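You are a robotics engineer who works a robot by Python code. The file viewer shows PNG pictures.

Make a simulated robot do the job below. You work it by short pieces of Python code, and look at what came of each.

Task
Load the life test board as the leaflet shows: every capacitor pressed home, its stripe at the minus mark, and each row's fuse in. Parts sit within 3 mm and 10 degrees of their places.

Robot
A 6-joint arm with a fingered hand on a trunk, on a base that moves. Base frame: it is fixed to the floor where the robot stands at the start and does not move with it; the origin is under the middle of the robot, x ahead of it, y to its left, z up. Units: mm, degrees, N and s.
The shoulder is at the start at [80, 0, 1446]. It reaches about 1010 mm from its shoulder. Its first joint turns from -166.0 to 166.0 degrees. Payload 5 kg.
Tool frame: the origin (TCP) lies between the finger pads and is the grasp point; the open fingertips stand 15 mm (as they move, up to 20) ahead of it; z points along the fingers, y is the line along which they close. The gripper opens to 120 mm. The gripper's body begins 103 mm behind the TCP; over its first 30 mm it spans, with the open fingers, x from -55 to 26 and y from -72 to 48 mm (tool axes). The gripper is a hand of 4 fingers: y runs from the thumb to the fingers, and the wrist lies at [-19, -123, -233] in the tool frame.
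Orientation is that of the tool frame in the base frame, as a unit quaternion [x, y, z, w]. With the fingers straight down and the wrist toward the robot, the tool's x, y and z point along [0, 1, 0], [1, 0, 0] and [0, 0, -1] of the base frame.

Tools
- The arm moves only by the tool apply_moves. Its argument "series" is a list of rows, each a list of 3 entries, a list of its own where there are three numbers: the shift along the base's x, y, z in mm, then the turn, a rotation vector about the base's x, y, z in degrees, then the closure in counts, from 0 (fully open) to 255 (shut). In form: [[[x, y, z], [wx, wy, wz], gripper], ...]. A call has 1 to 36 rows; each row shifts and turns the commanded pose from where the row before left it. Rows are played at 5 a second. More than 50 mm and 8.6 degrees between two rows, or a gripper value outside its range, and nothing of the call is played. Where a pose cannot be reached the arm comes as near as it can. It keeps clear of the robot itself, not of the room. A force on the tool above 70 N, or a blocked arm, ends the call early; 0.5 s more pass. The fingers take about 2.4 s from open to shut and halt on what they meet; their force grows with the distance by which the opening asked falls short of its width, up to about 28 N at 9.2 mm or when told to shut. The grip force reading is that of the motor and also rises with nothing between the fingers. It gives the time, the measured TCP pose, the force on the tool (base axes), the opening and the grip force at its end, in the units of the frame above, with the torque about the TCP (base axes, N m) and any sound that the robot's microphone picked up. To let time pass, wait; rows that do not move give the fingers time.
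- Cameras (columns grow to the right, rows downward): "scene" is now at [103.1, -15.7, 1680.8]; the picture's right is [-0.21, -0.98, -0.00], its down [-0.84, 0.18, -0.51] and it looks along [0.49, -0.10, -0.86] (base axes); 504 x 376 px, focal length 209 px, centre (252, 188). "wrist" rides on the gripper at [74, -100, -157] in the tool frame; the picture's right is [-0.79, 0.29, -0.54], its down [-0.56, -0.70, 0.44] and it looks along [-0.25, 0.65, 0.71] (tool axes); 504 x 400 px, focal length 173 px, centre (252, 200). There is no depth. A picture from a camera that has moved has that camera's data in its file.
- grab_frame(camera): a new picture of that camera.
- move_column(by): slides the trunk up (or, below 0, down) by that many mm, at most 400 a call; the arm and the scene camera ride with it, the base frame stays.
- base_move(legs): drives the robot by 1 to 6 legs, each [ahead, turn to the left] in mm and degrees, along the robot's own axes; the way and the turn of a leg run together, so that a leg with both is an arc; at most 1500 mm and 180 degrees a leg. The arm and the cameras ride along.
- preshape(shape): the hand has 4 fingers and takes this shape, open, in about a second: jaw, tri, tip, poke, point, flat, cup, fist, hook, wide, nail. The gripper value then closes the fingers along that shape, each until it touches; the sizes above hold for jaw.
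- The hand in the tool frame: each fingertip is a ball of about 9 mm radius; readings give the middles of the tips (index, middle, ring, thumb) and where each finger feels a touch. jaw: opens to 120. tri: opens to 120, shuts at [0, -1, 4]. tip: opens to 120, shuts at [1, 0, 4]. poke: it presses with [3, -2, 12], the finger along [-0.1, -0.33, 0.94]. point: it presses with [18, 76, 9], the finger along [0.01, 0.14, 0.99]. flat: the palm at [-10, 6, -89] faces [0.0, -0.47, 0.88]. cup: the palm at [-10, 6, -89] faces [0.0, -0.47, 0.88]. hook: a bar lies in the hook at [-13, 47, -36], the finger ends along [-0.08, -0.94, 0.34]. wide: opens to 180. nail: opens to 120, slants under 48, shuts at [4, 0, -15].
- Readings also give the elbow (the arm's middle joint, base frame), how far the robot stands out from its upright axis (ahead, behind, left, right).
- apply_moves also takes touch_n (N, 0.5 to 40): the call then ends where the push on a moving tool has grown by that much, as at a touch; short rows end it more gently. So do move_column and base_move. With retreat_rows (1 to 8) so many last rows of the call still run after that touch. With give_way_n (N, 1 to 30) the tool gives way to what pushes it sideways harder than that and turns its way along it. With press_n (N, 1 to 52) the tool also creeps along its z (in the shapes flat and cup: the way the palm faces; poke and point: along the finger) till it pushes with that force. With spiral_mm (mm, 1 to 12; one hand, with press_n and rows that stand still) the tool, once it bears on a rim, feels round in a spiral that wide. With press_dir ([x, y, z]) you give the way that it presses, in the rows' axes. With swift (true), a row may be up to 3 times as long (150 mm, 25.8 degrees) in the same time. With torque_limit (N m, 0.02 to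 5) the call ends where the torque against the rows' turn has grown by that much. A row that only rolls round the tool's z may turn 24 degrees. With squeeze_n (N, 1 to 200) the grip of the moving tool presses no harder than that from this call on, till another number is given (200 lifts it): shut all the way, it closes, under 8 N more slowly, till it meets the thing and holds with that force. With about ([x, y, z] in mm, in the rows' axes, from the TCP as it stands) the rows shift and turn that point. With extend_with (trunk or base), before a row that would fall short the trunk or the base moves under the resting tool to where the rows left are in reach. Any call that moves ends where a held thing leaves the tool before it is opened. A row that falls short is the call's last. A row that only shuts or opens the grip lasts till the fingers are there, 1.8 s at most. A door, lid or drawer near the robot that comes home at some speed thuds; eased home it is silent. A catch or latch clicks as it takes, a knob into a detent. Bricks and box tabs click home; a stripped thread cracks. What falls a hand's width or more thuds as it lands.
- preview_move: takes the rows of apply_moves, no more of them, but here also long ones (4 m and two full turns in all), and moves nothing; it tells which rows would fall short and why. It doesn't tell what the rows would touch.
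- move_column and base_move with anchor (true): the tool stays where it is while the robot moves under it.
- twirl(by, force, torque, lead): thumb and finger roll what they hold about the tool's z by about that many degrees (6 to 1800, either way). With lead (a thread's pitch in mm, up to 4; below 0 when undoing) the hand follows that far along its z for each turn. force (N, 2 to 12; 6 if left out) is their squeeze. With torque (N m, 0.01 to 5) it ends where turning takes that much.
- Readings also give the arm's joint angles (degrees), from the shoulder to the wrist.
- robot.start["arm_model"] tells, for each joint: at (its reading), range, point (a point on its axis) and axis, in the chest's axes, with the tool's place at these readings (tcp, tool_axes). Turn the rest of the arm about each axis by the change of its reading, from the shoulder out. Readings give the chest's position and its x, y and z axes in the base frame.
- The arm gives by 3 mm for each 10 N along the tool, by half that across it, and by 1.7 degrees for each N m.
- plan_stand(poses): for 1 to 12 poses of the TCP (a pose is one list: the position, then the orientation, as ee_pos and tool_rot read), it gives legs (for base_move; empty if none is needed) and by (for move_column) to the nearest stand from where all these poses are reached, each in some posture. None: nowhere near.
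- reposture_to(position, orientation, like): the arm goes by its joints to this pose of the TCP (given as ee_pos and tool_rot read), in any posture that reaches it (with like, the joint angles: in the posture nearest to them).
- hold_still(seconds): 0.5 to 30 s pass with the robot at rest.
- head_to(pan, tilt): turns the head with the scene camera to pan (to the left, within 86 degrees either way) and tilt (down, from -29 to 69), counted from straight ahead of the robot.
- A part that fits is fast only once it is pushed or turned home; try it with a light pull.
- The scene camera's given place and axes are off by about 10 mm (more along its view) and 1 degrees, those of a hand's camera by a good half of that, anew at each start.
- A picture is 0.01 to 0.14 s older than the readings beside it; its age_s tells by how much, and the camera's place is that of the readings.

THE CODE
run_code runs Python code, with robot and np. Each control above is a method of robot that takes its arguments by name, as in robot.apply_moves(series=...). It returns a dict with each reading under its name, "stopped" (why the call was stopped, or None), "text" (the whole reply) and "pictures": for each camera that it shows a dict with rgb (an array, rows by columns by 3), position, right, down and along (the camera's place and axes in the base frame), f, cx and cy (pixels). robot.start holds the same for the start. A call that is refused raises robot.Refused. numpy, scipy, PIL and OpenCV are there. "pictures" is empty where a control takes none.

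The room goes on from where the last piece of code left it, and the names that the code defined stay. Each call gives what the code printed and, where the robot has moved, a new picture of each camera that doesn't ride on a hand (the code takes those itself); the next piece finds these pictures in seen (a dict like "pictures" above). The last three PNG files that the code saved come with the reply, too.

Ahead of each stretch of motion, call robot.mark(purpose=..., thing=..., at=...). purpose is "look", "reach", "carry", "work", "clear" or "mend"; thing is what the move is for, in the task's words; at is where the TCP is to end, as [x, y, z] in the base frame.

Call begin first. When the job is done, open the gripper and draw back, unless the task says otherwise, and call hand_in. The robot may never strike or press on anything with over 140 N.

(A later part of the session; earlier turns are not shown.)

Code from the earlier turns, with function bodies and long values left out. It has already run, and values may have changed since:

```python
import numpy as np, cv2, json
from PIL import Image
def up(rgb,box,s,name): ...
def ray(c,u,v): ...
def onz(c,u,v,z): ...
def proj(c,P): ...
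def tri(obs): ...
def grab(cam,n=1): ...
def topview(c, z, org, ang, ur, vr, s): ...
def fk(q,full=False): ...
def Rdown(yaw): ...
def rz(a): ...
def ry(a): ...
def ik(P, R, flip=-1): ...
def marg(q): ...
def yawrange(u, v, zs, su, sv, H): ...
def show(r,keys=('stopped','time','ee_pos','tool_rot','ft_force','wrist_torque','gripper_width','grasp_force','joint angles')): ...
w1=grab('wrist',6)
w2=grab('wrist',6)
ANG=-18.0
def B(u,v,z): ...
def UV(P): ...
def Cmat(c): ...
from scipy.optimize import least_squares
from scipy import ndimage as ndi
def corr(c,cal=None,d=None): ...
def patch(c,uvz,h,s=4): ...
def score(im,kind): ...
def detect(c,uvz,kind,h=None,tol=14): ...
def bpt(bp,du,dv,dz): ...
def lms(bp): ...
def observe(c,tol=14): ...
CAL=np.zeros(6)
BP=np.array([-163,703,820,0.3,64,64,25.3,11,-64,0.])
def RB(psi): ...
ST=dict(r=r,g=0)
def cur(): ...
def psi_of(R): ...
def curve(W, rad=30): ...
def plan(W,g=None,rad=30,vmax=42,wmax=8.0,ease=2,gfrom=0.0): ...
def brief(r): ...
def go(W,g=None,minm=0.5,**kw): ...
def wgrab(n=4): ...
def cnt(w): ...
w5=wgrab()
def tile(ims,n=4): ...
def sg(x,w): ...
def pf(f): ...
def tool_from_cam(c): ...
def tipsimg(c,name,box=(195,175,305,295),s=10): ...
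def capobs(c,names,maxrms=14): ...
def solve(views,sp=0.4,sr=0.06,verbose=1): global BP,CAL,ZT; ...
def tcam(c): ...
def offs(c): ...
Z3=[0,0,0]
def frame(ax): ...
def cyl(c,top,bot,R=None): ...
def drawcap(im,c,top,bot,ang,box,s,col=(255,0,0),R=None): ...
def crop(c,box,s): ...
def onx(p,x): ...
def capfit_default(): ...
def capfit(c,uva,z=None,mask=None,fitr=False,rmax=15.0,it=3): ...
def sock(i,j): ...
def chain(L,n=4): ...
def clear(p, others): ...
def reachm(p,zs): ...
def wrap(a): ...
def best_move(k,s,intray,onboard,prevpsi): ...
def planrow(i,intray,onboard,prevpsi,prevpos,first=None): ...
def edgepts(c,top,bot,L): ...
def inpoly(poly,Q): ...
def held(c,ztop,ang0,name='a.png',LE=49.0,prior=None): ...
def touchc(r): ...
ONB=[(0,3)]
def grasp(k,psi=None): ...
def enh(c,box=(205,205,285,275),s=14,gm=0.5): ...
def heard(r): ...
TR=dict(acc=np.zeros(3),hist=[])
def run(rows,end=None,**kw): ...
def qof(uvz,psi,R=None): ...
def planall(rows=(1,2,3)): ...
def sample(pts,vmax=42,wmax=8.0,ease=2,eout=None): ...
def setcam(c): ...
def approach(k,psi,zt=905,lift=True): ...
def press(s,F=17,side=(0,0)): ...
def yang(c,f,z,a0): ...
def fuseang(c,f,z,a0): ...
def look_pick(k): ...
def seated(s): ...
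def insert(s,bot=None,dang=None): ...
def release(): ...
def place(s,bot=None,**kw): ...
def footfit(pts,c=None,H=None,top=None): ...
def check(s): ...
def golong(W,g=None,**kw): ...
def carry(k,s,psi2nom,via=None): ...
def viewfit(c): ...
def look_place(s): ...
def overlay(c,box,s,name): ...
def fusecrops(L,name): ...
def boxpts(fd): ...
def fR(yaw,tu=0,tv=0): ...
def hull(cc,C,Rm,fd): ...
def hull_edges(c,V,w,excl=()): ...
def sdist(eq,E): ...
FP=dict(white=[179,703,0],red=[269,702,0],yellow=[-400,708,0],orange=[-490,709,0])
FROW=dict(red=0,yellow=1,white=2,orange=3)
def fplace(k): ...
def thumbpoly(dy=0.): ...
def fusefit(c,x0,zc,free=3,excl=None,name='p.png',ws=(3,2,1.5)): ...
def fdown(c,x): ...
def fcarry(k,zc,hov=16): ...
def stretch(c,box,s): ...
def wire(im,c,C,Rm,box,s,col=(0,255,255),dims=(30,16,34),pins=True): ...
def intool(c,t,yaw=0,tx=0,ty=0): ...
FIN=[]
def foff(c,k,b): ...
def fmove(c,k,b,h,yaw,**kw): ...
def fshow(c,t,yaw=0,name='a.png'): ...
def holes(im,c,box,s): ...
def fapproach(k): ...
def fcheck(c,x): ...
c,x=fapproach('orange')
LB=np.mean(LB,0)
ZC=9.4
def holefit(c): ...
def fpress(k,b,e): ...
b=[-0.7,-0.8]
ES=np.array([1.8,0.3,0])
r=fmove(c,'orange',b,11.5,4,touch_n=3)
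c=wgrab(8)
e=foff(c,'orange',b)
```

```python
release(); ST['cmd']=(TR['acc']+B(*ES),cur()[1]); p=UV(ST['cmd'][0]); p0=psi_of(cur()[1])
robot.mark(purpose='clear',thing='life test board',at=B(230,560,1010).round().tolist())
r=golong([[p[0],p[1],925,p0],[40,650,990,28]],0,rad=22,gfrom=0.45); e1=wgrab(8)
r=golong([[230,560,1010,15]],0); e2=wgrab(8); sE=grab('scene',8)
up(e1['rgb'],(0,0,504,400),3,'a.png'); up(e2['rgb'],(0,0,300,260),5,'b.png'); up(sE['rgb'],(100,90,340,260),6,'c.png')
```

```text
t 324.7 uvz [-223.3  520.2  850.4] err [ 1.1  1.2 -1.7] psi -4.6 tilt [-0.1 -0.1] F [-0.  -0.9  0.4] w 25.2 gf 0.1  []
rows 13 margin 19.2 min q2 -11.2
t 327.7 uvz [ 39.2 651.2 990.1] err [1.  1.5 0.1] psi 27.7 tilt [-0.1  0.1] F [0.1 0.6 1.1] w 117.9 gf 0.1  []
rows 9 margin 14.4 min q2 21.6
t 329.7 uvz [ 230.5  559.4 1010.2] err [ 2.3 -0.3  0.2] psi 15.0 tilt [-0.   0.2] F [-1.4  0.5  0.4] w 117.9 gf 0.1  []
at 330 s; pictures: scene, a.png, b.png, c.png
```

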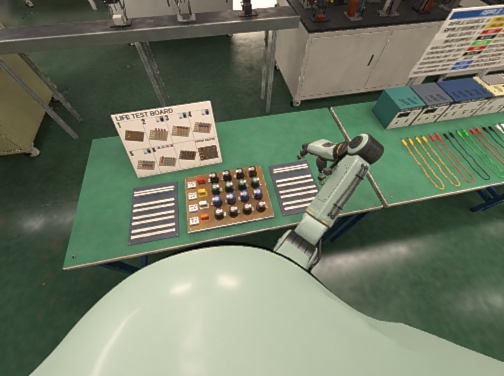

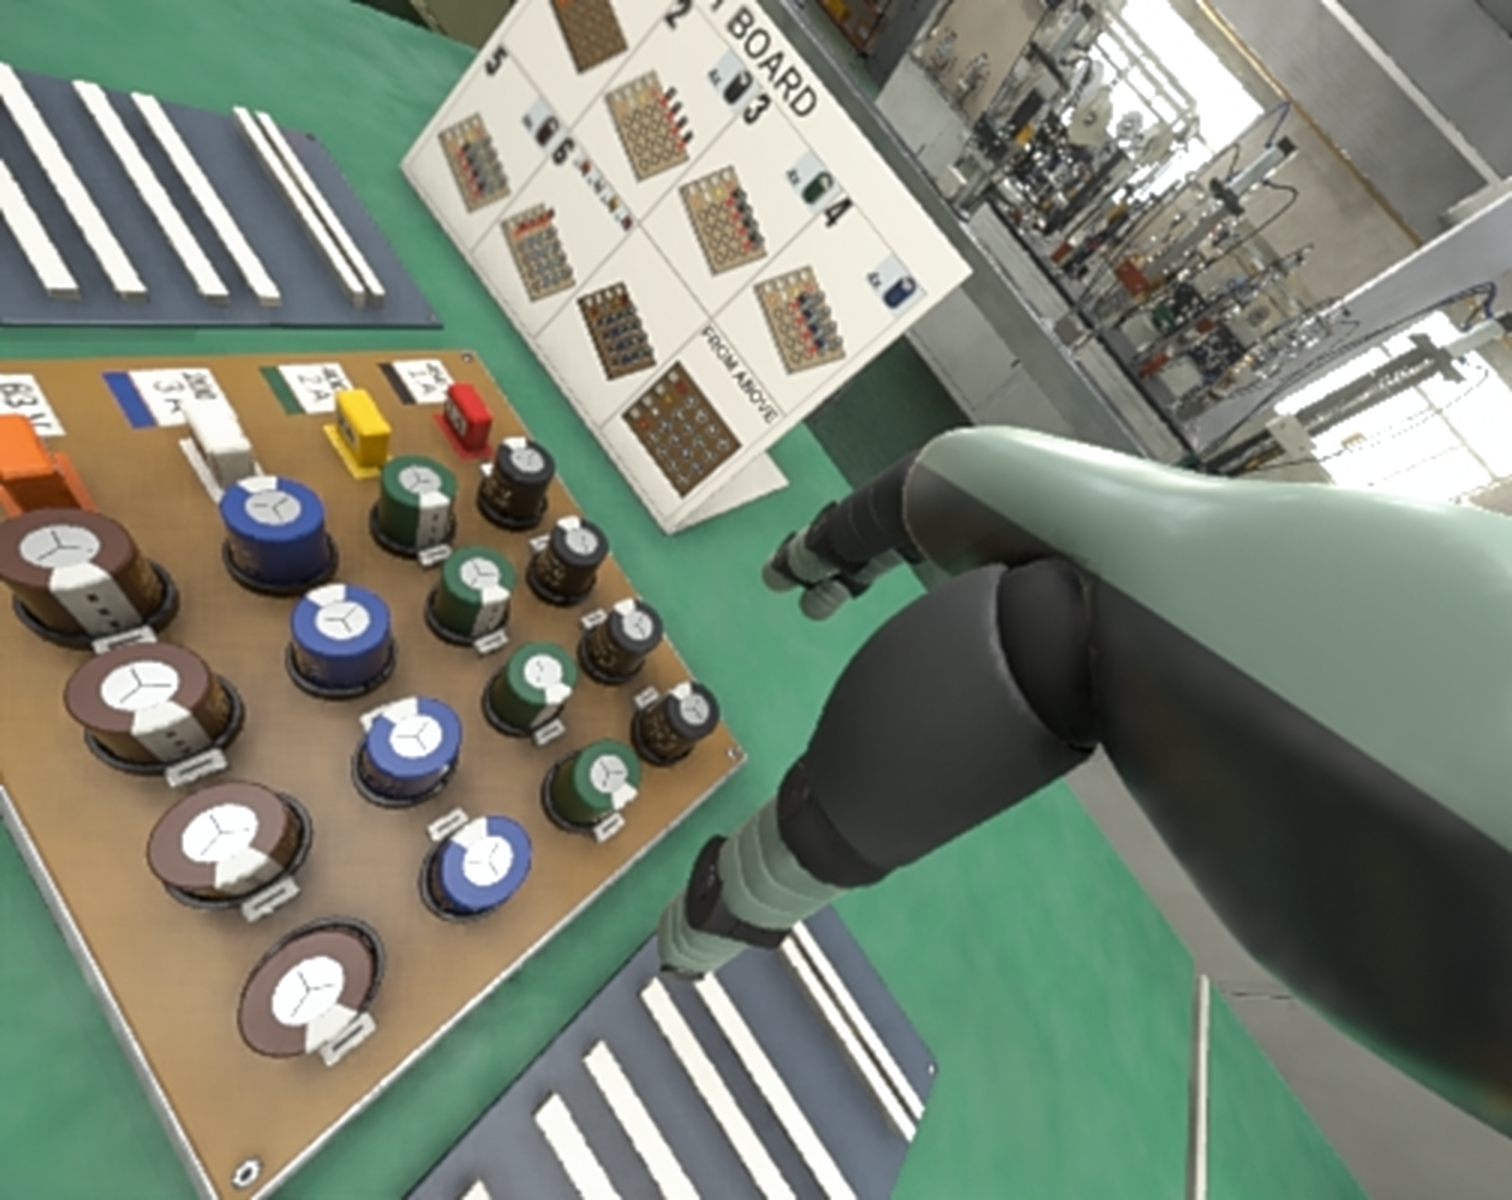

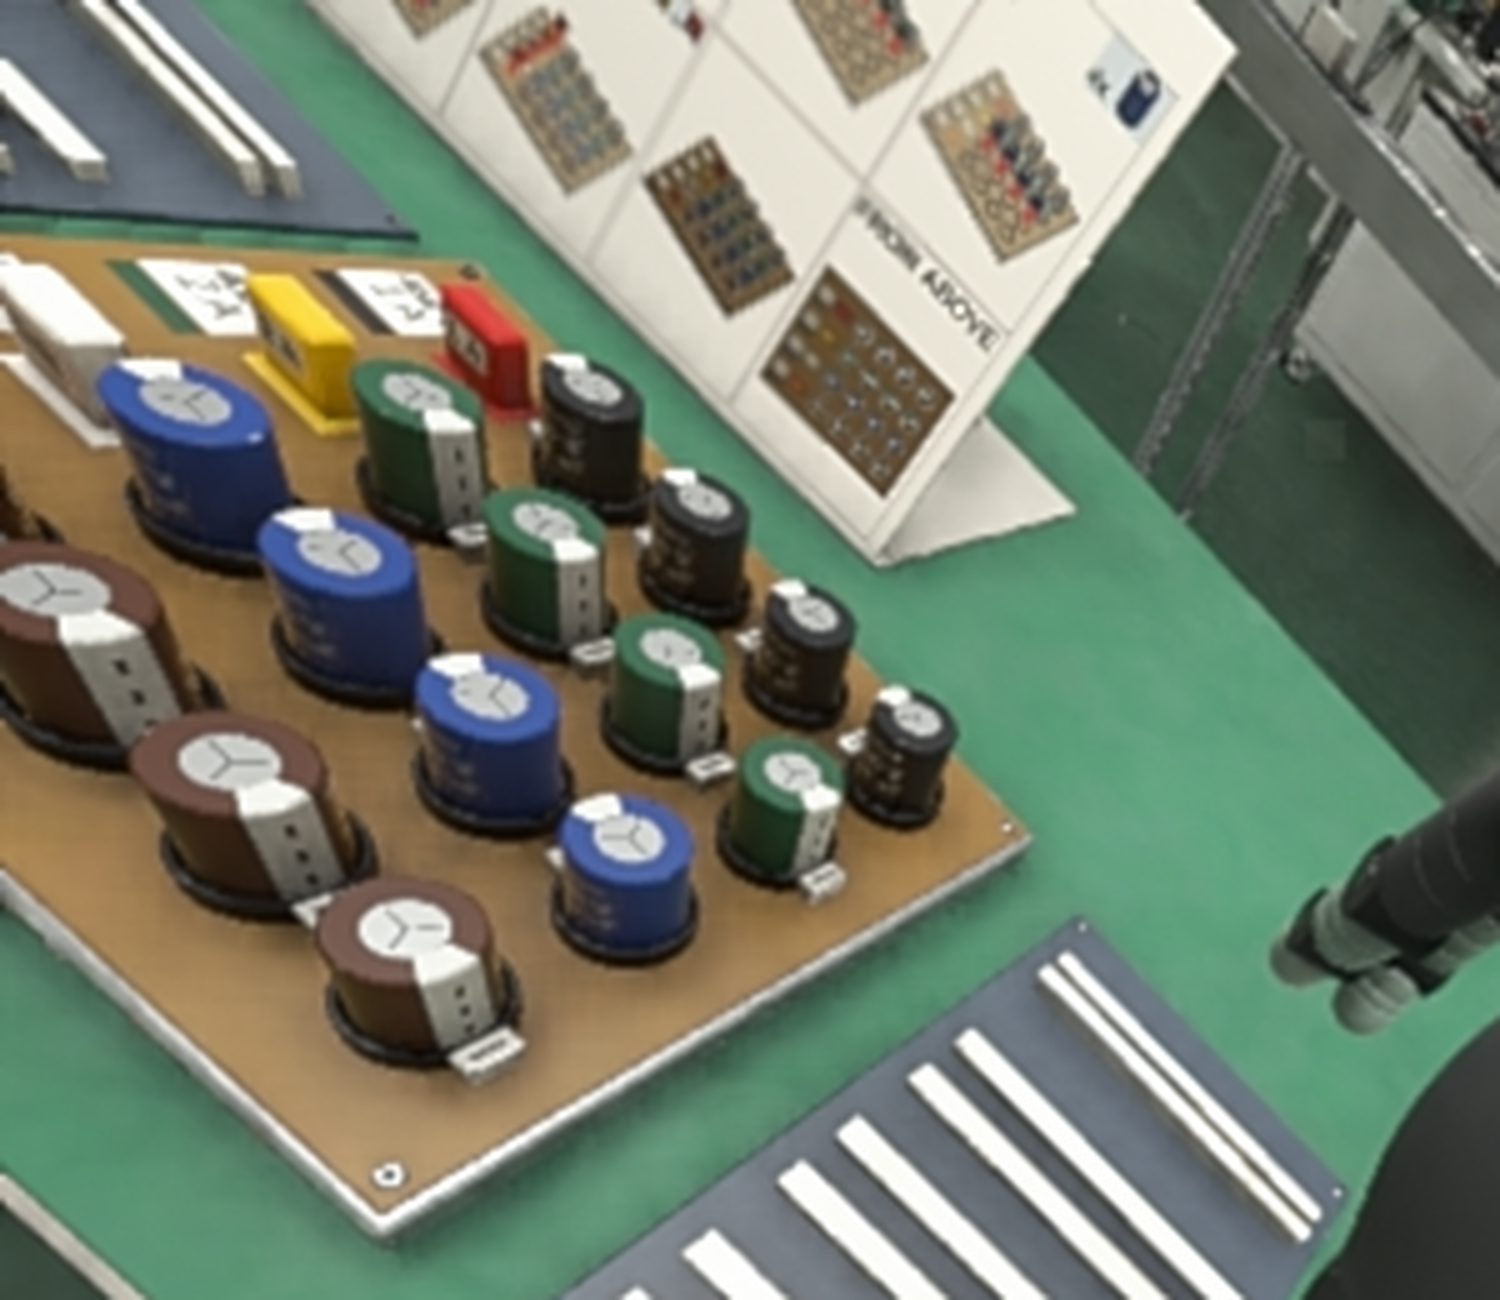

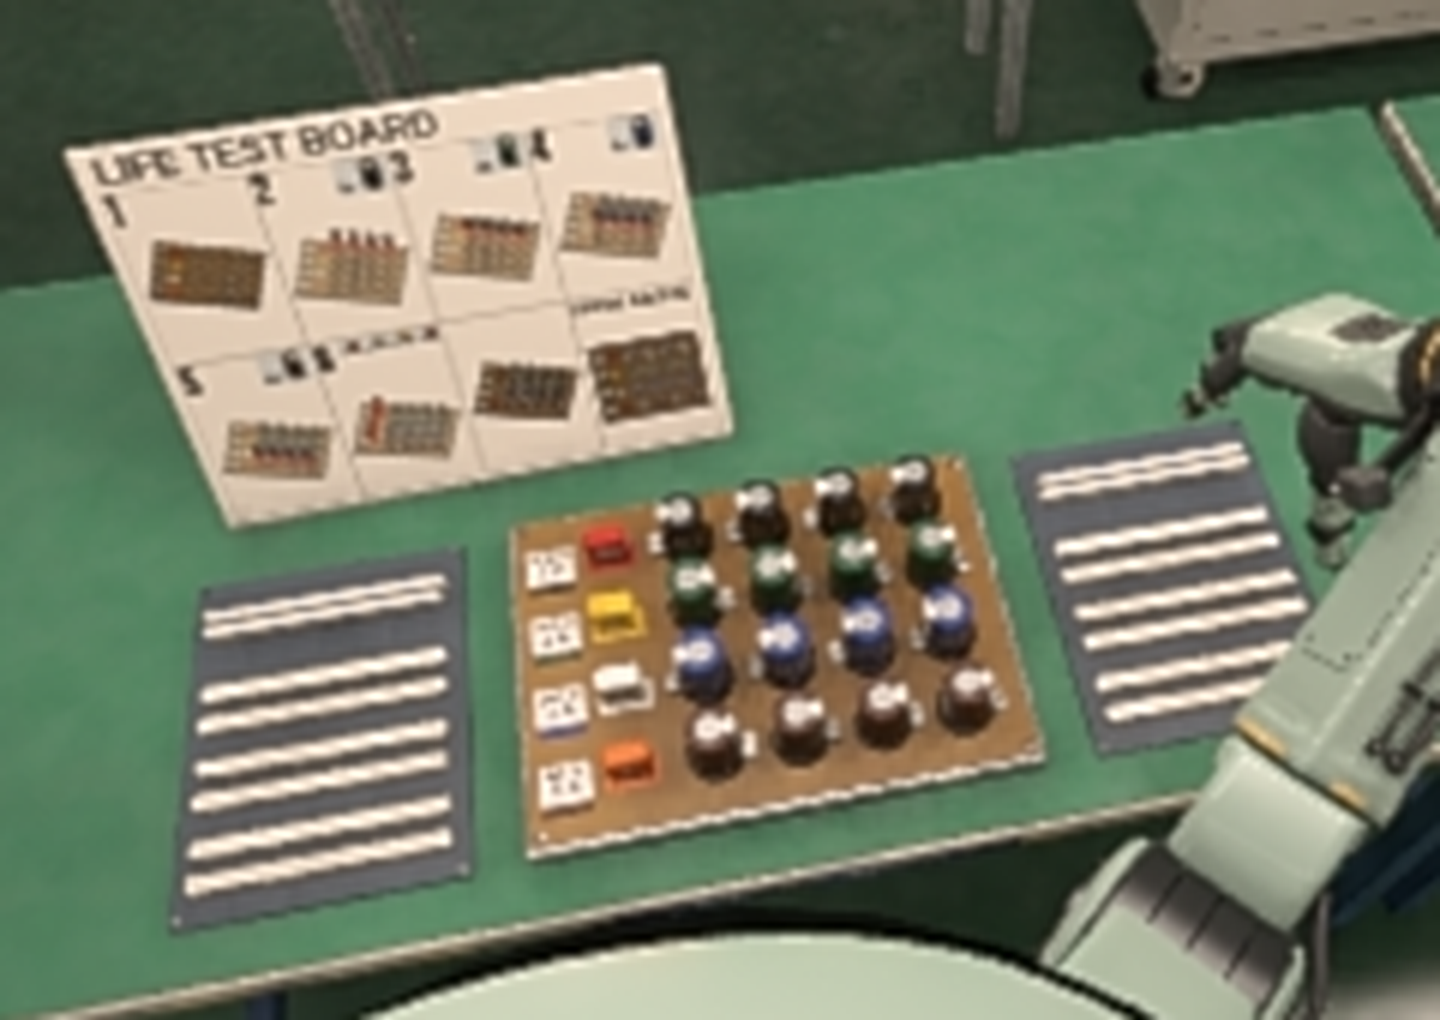

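```python
for s in sorted(ONB):
    q=sock(*s); tgt=(0 if s[0]%2 else 180)+BP[3]; ob=[];an=[]
    for c in (e1,e2):
        cc=corr(c); f=capfit(cc,[q[0],q[1],tgt],z=BP[2]+50)
        if f: ob.append((cc,*f['px'])); an.append(round(float(wrap(f['a']-tgt)),1)); last=f
    P=UV(tri(ob)[0]) if len(ob)==2 else np.array([last['u'],last['v'],np.nan])
    print(s,(P-q).round(1),an)
ims=[]
for k in FROW:
    q=fplace(k); x=fusefit(e1,[q[0],q[1],BP[3]],BP[2]+17,free=2,excl=[],name='p.png',ws=(1.8,1.5)) if k!='orange' else None
    C=B(q[0],q[1],BP[2]+17); px=proj(corr(e1),C); box=(max(0,int(px[0])-25),int(px[1])-25,max(0,int(px[0])-25)+50,int(px[1])+25); im=crop(e1,box,8); wire(im,e1,C,fR(BP[3]),box,8); ims.append(im); print(k,q.round(1))
Image.fromarray(tile(ims,4)).save('p.png')
Image.fromarray(topview(corr(e1),BP[2]+50,(0,0),ANG,(-260,70),(475,745),3.5)).save('a.png')
```

```text
(0, 0) [ 3.1 -1.5 53.1] [0.0, -1.0]
(0, 1) [ 2.2 -1.2 52.7] [-1.1, 0.9]
(0, 2) [ 2.1 -1.2 52.5] [-0.2, -1.3]
(0, 3) [-0.3 -0.6 52.4] [-0.4, -0.0]
(1, 0) [ 3.8 -1.2 53.8] [0.9, 1.3]
(1, 1) [ 2.4 -1.1 53.4] [1.3, 1.6]
(1, 2) [ 1.5 -0.9 53. ] [0.9, 0.9]
(1, 3) [ 0.8 -0.9 52.6] [1.6, 2.2]
(2, 0) [ 4.  -0.5 54.2] [-0.3, 0.8]
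(2, 1) [ 3.1 -0.2 53.9] [-0.8, 0.7]
(2, 2) [ 1.9  0.7 53.5] [-0.8, 0.0]
(2, 3) [ 0.7 -0.4 52.6] [-0.1, -0.2]
(3, 0) [1.2 0.1 nan] [-0.1]
(3, 1) [ 2.8  0.8 53.8] [-0.0, 0.2]
(3, 2) [ 1.2  0.1 53.1] [0.1, 1.0]
(3, 3) [ 0.8  0.1 52.7] [0.6, 0.5]
fuse [-218.7  703.8   -0.7    0.     0. ] sd [0.5 0.5] n 54 in tool [205.2 167.4 149.2] tool [ 40.7 650.4 990.3] 27.7
red [-220.3  703.9  824.1]
fuse [-220.2  642.4   -0.7    0.     0. ] sd [0.4 0.2] n 62 in tool [235.  113.8 149.1] tool [ 40.7 650.4 990.3] 27.7
yellow [-221.1  641.9  824.1]
fuse [-222.1  580.7   -0.7    0.     0. ] sd [0.4 0.1] n 62 in tool [265.3  60.  149. ] tool [ 40.7 650.4 990.3] 27.7
white [-221.8  579.9  824.1]
orange [-222.5  517.9  824.1]
at 330 s; pictures: p.png, a.png
```

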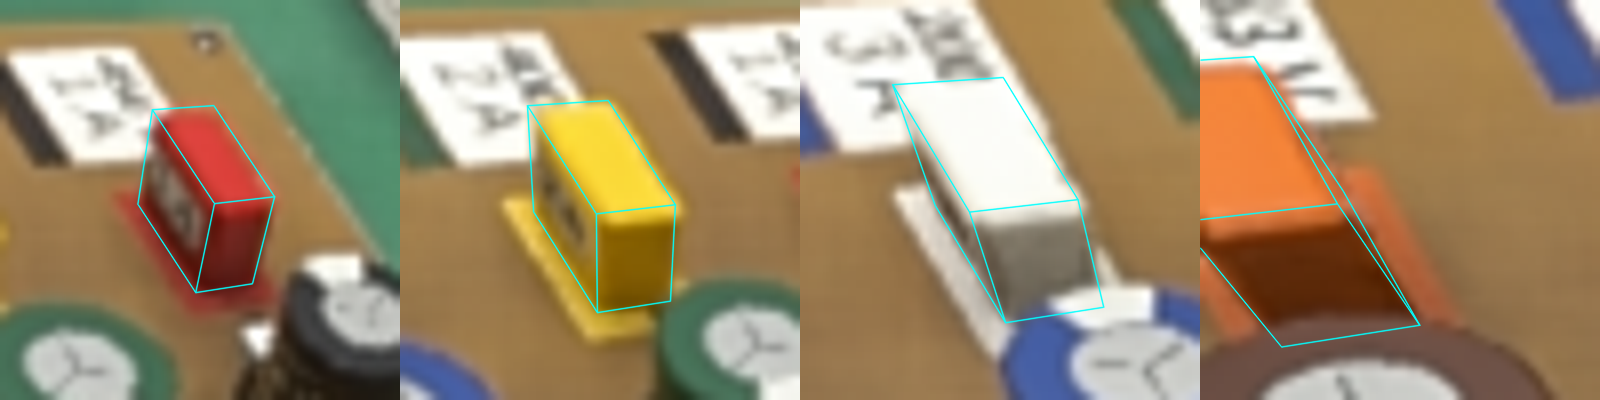

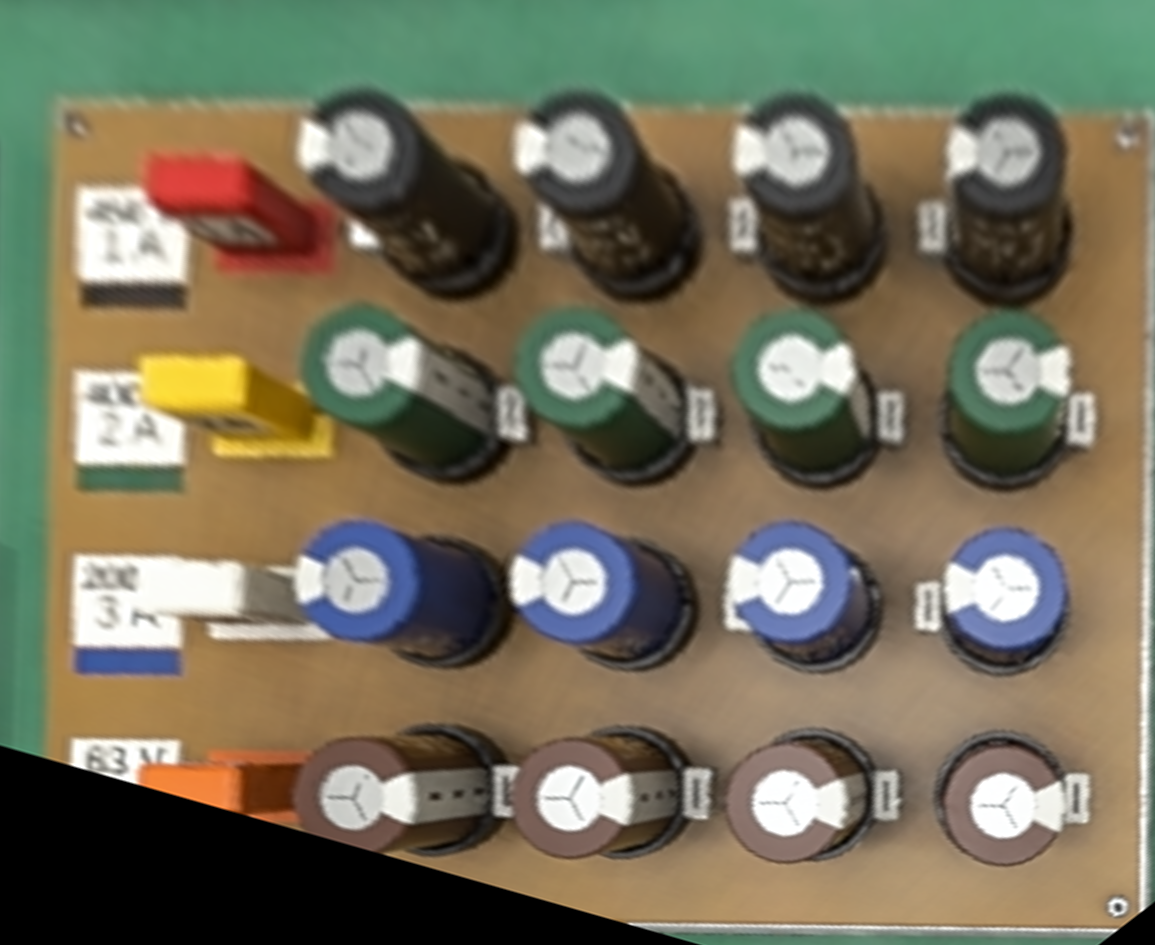

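```python
L=lms(BP)
def blob(cc,p,h=13):
    px=proj(cc,B(*p))
    if not(8<px[0]<496 and 8<px[1]<392): return None
    im,U,V,q=patch(cc,p,h,5); sc=im.min(-1); near=(np.abs(U-p[0])<4)&(np.abs(V-p[1])<8); hi=np.percentile(sc[near],85)
    if hi<140: return None
    m=ndi.binary_fill_holes(ndi.binary_closing(sc>0.78*hi,iterations=7)); lab,n=ndi.label(m); i=np.bincount(lab[near]).argmax()
    if i==0: return None
    k=lab==i; a=k.sum()/25
    if not(95<a<175) or np.ptp(U[k])>11 or np.ptp(V[k])<13.5: return None
    return proj(cc,B(U[k].mean(),V[k].mean(),p[2]))
scr=[UV(onz(corr(w1),x/3,y/3,BP[2]+1)) for x,y in ((112,1087),(654,496))]+[UV(onz(corr(w5),431/3,561/3,BP[2]+1))]
SC={id(e1):[(0,(247/3,1171/3)),(1,(467/3,357/3)),(2,(733/3,754/3))],id(e2):[(0,(388/5,1174/5)),(1,(468/5,271/5)),(2,(1009/5,828/5))]}
for c in (e1,e2):
    c['d']=np.zeros(6); cc=corr(c); X=[B(*scr[i]) for i,_ in SC[id(c)]];Y=[p for _,p in SC[id(c)]]
    for k,(p,kind) in L.items():
        if kind=='minus':
            d=blob(cc,p)
            if d is not None: X.append(B(*p));Y.append(d)
    X=np.array(X);Y=np.array(Y); s=least_squares(lambda d: np.concatenate([((proj(corr(c,CAL,d),X)-Y)*4).ravel(),d/np.array([1.5]*3+[.2]*3)]),np.zeros(6),loss='soft_l1'); c['d']=s.x; print(len(X),s.x.round(2),np.abs(s.fun[:-6]/4).mean().round(2))
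for s in sorted(ONB):
    q=sock(*s); tgt=(0 if s[0]%2 else 180)+BP[3]; ob=[]
    for c in (e1,e2):
        cc=corr(c); f=capfit(cc,[q[0],q[1],tgt],z=BP[2]+50)
        if f: ob.append((cc,*f['px'])); last=f
    P=UV(tri(ob)[0]) if len(ob)==2 else np.array([last['u'],last['v'],np.nan]); print(s,(P-q).round(1))
```

```text
10 [ 0.21  0.28  0.    0.14 -0.01  0.03] 0.12
7 [-0.47  0.03 -0.39 -0.07 -0.03  0.16] 0.16
(0, 0) [-0.5  0.2 49.8]
(0, 1) [-0.1  0.1 50.1]
(0, 2) [ 0.5 -0.3 50.4]
(0, 3) [-1.4  0.2 50.6]
(1, 0) [-0.3  0.1 49.8]
(1, 1) [-0.2 -0.1 50.3]
(1, 2) [-0.2 -0.2 50.5]
(1, 3) [-0.2 -0.3 50.5]
(2, 0) [-0.2  0.  50. ]
(2, 1) [ 0.4  0.2 50.5]
(2, 2) [ 0.2  1.  50.7]
(2, 3) [-0.3 -0.1 50.3]
(3, 0) [-0.1 -0.1  nan]
(3, 1) [ 0.2  0.4 50.3]
(3, 2) [-0.4 -0.1 50.1]
(3, 3) [-0.1 -0.1 50.2]
at 330 s; pictures: none, as the robot has not moved
```

Request:
hand_in()

```text
Handed in.
```

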